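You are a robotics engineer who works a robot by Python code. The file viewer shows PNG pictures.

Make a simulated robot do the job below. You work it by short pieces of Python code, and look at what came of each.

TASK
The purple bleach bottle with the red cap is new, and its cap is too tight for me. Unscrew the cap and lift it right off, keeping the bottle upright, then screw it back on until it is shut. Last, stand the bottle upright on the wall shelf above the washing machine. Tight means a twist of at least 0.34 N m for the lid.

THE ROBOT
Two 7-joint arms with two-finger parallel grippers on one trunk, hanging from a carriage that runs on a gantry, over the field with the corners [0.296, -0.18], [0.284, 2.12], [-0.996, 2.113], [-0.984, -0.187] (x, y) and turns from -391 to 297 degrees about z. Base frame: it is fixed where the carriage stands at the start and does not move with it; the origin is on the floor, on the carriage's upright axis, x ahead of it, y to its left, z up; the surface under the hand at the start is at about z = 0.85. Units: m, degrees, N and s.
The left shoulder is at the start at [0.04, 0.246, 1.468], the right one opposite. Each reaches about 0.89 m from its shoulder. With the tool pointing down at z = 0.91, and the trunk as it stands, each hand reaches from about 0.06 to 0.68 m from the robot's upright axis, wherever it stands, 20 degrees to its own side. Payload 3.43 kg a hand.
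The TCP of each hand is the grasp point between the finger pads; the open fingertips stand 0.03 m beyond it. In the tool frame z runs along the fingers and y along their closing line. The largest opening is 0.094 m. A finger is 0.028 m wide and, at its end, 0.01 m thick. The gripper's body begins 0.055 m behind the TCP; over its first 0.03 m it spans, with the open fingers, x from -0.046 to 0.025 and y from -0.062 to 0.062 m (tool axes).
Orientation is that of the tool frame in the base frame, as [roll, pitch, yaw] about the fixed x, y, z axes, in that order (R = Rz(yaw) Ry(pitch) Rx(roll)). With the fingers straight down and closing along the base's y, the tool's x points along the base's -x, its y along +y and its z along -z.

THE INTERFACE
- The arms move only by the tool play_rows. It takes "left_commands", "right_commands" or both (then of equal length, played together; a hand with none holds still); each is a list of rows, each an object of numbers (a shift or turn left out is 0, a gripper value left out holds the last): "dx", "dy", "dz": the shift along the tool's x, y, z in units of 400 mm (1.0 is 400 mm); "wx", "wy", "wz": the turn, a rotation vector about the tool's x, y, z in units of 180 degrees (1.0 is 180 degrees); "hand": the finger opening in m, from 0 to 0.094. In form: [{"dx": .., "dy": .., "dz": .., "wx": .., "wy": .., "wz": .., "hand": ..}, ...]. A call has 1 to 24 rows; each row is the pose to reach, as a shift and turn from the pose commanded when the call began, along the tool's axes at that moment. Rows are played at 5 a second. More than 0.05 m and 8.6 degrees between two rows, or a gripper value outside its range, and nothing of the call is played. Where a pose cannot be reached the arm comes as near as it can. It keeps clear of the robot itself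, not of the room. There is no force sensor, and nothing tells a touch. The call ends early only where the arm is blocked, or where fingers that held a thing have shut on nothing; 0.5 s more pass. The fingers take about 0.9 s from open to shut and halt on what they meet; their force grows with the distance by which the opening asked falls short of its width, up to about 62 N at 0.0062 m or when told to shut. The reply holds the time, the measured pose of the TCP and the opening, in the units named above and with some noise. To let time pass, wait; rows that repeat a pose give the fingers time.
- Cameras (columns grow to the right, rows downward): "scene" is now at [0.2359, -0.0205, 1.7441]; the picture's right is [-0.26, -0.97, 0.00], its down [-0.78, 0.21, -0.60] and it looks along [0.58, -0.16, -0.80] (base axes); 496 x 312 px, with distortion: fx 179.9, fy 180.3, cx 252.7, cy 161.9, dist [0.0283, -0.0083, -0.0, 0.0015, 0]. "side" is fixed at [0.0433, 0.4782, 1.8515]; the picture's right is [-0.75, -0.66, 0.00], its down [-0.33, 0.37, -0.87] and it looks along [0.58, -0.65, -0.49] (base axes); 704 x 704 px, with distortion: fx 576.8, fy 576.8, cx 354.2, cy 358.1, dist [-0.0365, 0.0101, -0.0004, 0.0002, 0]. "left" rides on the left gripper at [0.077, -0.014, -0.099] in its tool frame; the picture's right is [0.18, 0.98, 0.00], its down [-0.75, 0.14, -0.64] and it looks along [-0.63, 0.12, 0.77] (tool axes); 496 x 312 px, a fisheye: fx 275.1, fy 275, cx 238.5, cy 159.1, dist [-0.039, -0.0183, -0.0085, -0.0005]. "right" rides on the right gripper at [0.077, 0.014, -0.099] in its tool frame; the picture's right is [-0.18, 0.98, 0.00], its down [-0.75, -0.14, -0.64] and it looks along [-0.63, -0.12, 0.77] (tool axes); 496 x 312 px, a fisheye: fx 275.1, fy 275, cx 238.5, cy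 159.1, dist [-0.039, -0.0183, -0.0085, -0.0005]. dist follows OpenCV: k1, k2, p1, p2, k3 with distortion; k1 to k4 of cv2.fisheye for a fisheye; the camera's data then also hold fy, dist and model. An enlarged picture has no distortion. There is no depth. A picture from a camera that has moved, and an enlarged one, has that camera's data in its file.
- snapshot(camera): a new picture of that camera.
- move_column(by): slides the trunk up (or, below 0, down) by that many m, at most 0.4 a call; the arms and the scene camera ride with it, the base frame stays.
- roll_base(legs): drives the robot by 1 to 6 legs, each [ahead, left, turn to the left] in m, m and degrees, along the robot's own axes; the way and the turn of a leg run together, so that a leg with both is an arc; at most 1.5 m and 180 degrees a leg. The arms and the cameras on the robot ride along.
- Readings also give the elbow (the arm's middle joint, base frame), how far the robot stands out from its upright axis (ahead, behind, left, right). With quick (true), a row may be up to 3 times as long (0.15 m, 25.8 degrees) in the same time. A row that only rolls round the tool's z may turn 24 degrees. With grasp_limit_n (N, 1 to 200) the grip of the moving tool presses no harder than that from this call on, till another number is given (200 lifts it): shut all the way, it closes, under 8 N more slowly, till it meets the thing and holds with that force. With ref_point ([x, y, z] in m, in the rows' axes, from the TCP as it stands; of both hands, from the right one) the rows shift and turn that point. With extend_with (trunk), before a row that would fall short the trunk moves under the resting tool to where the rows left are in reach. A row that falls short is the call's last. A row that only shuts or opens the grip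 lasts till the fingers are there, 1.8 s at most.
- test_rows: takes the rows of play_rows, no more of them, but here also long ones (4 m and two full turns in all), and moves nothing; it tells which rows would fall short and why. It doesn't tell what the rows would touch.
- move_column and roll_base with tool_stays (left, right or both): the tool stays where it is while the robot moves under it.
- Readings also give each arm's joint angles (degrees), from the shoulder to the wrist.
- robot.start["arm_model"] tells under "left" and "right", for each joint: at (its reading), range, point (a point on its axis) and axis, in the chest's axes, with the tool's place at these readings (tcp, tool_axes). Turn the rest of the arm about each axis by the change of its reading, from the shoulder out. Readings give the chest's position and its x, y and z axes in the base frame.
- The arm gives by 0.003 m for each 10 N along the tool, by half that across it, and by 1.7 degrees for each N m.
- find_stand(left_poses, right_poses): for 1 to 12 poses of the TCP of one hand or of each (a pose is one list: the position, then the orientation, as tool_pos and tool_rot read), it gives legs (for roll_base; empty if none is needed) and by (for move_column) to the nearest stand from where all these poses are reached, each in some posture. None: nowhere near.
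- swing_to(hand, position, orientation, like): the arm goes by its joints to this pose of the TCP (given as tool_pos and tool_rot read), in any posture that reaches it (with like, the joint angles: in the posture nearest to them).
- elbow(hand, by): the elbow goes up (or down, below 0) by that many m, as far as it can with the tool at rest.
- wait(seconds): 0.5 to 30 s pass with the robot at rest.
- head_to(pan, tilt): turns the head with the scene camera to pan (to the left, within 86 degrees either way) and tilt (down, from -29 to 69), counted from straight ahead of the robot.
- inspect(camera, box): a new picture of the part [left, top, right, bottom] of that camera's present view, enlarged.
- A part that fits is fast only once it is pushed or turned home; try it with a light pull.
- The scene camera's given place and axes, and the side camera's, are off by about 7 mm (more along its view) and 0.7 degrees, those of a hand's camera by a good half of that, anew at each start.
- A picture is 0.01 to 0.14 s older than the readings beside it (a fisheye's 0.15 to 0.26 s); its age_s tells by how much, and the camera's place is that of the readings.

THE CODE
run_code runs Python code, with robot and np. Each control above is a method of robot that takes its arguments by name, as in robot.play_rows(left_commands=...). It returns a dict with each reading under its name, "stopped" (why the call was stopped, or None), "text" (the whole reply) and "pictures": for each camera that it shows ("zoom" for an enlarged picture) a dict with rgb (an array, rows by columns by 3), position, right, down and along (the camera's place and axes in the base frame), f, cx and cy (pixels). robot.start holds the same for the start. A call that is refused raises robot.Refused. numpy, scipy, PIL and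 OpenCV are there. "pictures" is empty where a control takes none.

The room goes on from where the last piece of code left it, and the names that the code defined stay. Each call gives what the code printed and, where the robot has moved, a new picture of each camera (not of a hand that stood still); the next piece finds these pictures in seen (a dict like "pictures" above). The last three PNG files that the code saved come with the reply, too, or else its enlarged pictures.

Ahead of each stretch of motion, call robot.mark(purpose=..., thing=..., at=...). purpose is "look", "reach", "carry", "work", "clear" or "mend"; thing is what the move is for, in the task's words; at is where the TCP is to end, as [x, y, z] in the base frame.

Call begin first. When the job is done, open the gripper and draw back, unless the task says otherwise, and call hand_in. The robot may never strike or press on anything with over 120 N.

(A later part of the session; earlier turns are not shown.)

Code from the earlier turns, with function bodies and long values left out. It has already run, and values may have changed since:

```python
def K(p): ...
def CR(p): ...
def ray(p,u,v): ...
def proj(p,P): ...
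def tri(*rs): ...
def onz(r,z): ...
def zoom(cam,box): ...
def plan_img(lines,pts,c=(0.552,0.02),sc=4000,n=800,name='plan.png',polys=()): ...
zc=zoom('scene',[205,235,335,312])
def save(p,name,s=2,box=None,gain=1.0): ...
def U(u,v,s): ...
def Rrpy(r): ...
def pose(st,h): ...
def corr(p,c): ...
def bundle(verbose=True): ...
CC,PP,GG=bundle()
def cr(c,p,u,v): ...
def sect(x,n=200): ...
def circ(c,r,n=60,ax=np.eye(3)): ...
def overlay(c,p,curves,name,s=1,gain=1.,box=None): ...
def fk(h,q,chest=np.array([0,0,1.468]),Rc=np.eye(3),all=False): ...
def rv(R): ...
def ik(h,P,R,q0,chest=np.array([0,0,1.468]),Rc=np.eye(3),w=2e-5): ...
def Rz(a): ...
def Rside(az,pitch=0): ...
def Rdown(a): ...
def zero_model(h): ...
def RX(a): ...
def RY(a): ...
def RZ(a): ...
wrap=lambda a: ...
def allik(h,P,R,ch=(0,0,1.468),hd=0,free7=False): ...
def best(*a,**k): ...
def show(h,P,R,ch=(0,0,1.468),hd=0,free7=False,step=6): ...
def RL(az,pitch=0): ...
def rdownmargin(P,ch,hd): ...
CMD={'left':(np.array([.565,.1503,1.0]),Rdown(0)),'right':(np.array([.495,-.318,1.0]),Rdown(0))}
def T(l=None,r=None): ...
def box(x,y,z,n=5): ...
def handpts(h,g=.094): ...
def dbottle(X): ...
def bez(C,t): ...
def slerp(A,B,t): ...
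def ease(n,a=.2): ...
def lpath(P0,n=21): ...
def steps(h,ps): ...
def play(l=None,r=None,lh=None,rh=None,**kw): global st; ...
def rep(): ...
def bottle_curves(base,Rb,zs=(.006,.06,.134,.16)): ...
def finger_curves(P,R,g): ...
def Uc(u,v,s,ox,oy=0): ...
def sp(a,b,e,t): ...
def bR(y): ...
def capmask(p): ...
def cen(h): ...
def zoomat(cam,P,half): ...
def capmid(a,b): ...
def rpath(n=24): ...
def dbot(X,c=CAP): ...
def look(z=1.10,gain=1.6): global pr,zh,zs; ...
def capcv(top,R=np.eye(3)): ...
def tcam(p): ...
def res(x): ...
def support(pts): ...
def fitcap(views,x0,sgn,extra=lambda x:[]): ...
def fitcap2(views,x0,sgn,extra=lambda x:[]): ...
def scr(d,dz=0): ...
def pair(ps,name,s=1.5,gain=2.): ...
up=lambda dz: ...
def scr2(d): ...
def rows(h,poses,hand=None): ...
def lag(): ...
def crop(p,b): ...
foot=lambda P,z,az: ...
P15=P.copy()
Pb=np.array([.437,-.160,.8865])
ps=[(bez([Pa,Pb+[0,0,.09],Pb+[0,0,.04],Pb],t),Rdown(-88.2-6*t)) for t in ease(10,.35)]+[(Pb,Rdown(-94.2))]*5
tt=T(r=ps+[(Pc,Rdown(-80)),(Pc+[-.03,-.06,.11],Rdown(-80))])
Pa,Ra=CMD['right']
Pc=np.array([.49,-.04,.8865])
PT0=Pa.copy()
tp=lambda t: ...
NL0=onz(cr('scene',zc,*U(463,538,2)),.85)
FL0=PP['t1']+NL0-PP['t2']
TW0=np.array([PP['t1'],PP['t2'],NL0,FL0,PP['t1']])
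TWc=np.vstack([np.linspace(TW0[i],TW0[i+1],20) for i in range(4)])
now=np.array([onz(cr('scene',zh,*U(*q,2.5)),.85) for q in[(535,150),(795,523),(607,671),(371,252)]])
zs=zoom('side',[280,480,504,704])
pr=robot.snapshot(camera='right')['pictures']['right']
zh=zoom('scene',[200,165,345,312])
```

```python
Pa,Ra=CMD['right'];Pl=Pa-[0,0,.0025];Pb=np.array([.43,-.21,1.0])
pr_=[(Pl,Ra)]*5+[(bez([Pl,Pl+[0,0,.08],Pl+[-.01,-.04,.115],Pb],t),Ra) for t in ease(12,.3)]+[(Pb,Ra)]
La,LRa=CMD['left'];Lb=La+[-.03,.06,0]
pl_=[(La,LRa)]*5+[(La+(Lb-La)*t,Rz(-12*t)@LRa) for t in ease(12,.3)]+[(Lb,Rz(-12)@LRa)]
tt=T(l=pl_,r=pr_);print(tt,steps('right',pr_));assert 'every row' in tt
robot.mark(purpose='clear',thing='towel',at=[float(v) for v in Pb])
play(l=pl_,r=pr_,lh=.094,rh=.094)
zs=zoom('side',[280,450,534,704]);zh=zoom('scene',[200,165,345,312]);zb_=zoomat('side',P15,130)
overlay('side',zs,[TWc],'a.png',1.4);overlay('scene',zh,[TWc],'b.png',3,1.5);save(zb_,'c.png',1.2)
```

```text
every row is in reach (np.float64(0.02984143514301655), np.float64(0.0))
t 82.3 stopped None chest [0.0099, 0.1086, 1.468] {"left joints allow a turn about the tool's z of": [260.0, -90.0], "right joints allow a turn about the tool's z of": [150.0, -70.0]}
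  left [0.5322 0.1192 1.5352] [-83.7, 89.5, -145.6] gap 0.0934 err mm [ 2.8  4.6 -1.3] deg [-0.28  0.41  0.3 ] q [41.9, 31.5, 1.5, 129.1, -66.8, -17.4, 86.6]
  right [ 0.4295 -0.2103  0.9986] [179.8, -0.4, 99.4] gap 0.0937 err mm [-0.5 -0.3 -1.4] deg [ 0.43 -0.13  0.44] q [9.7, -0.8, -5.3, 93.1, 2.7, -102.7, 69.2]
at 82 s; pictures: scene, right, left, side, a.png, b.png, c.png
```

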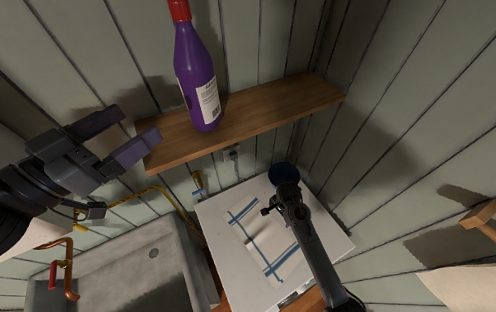

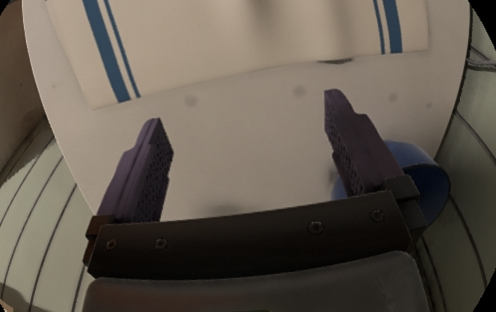

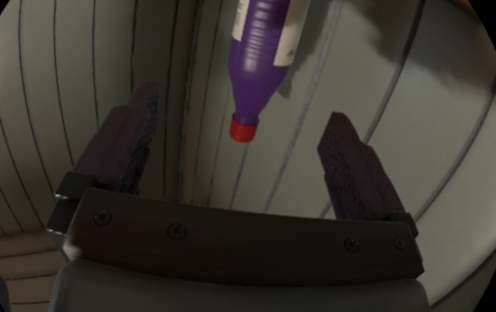

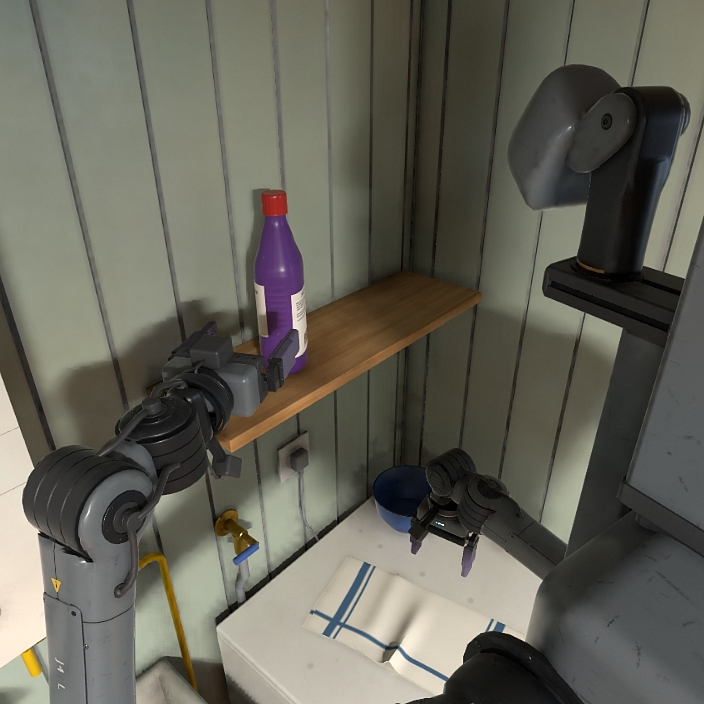

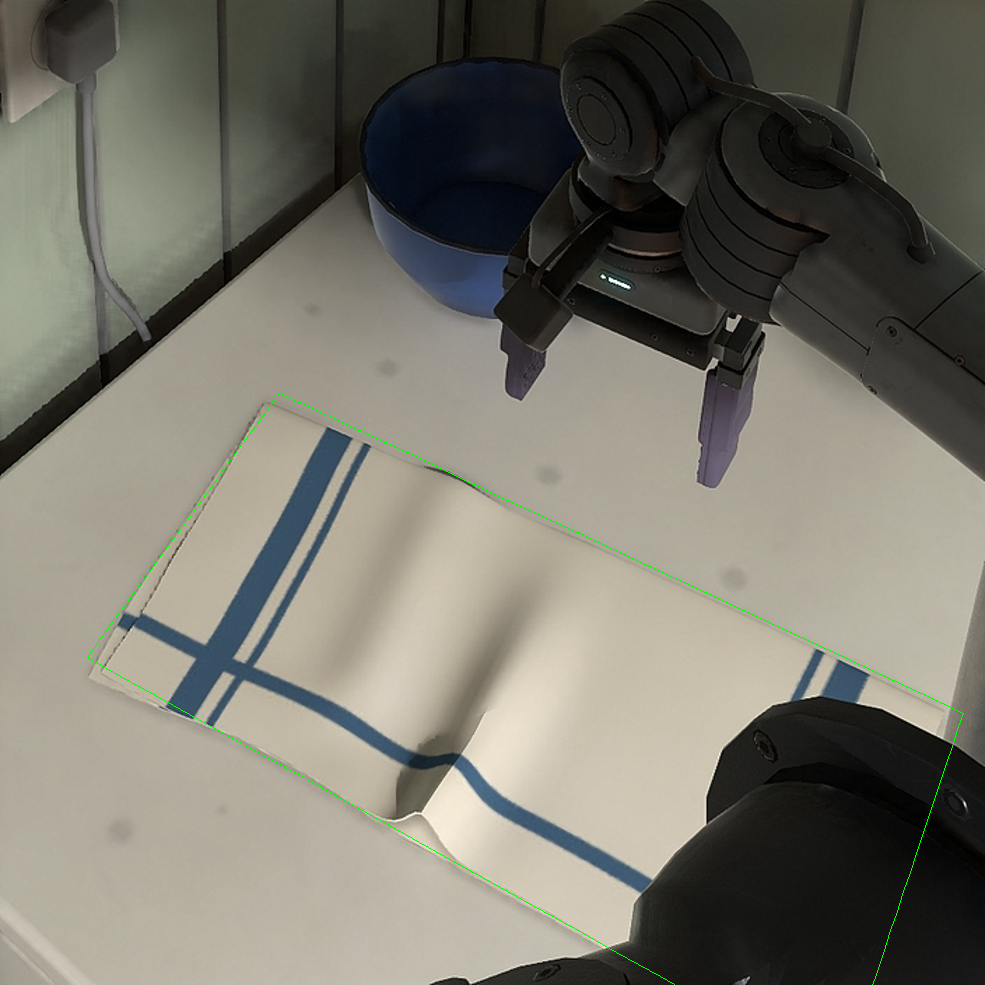

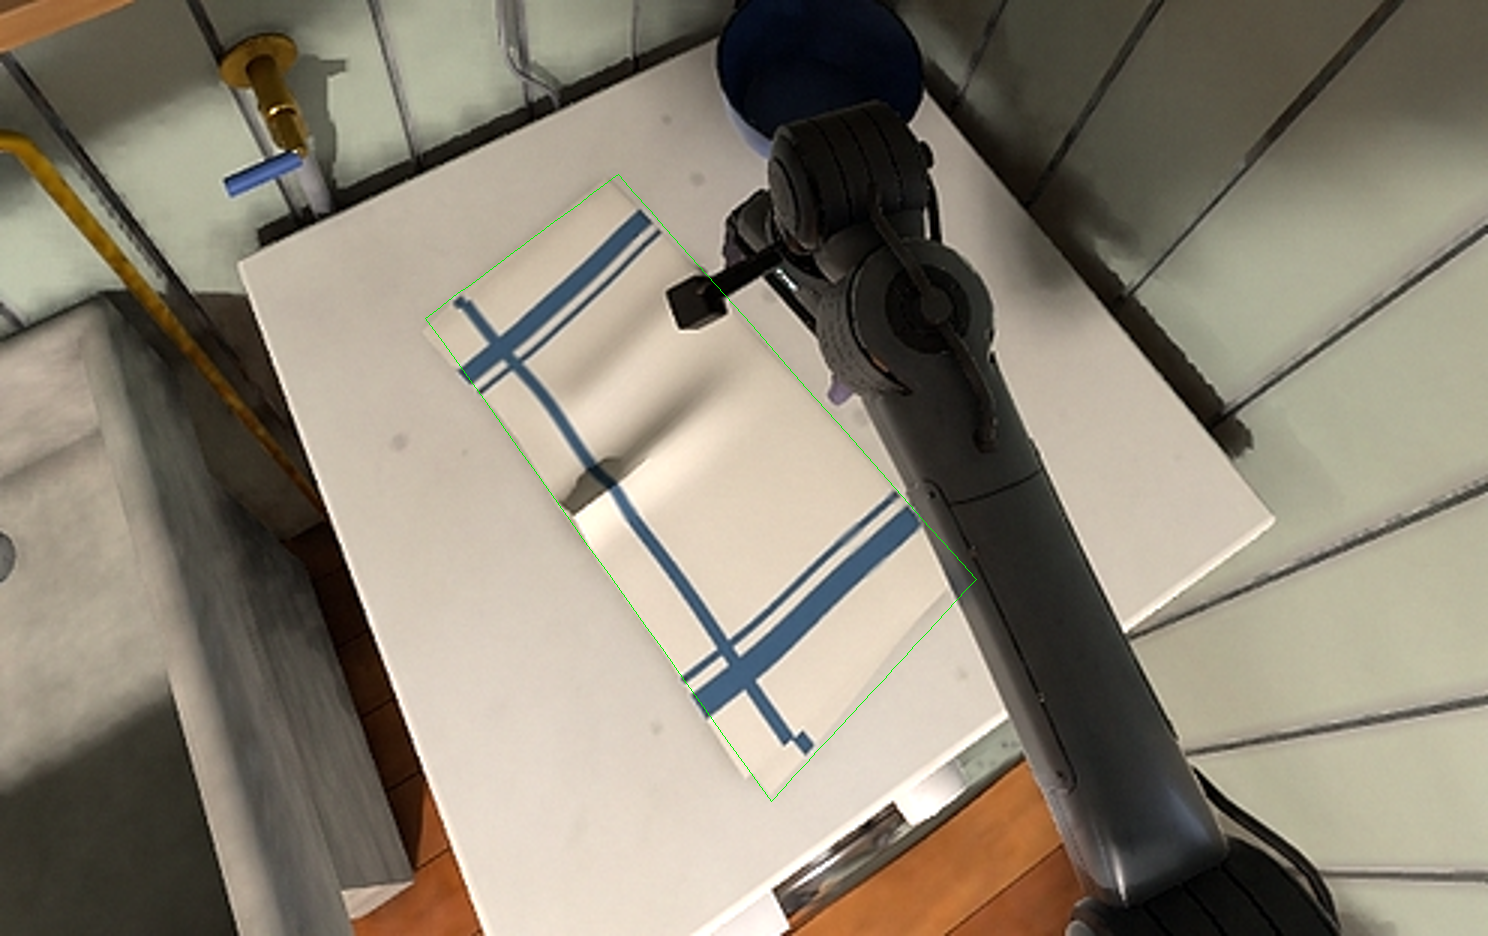

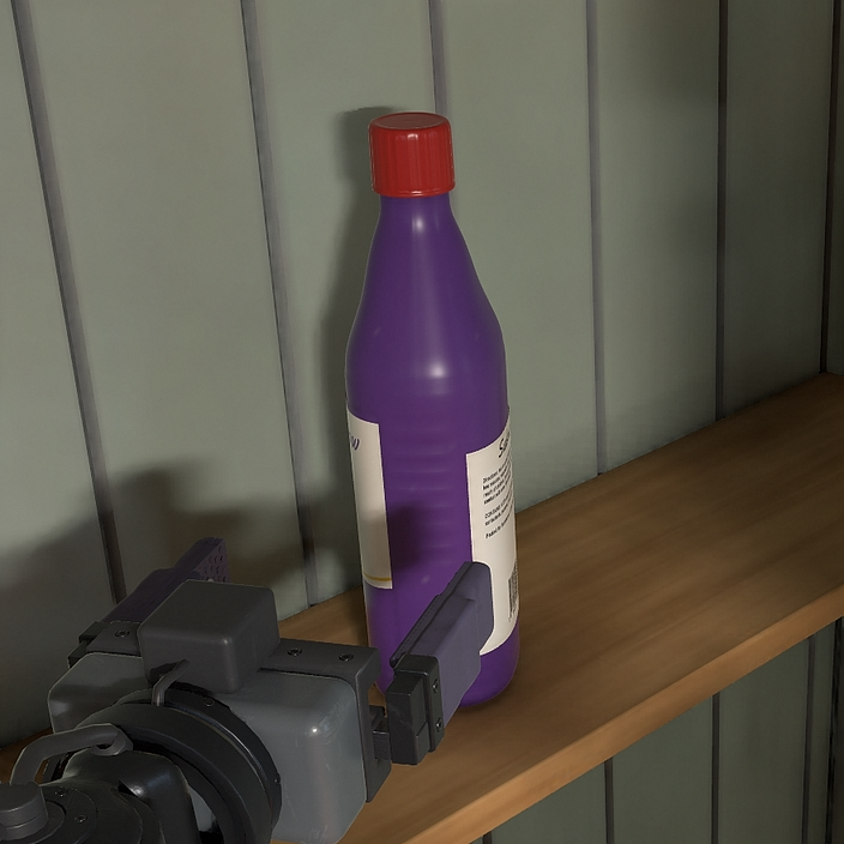

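Request:
hand_in()

```text
Handed in.
```

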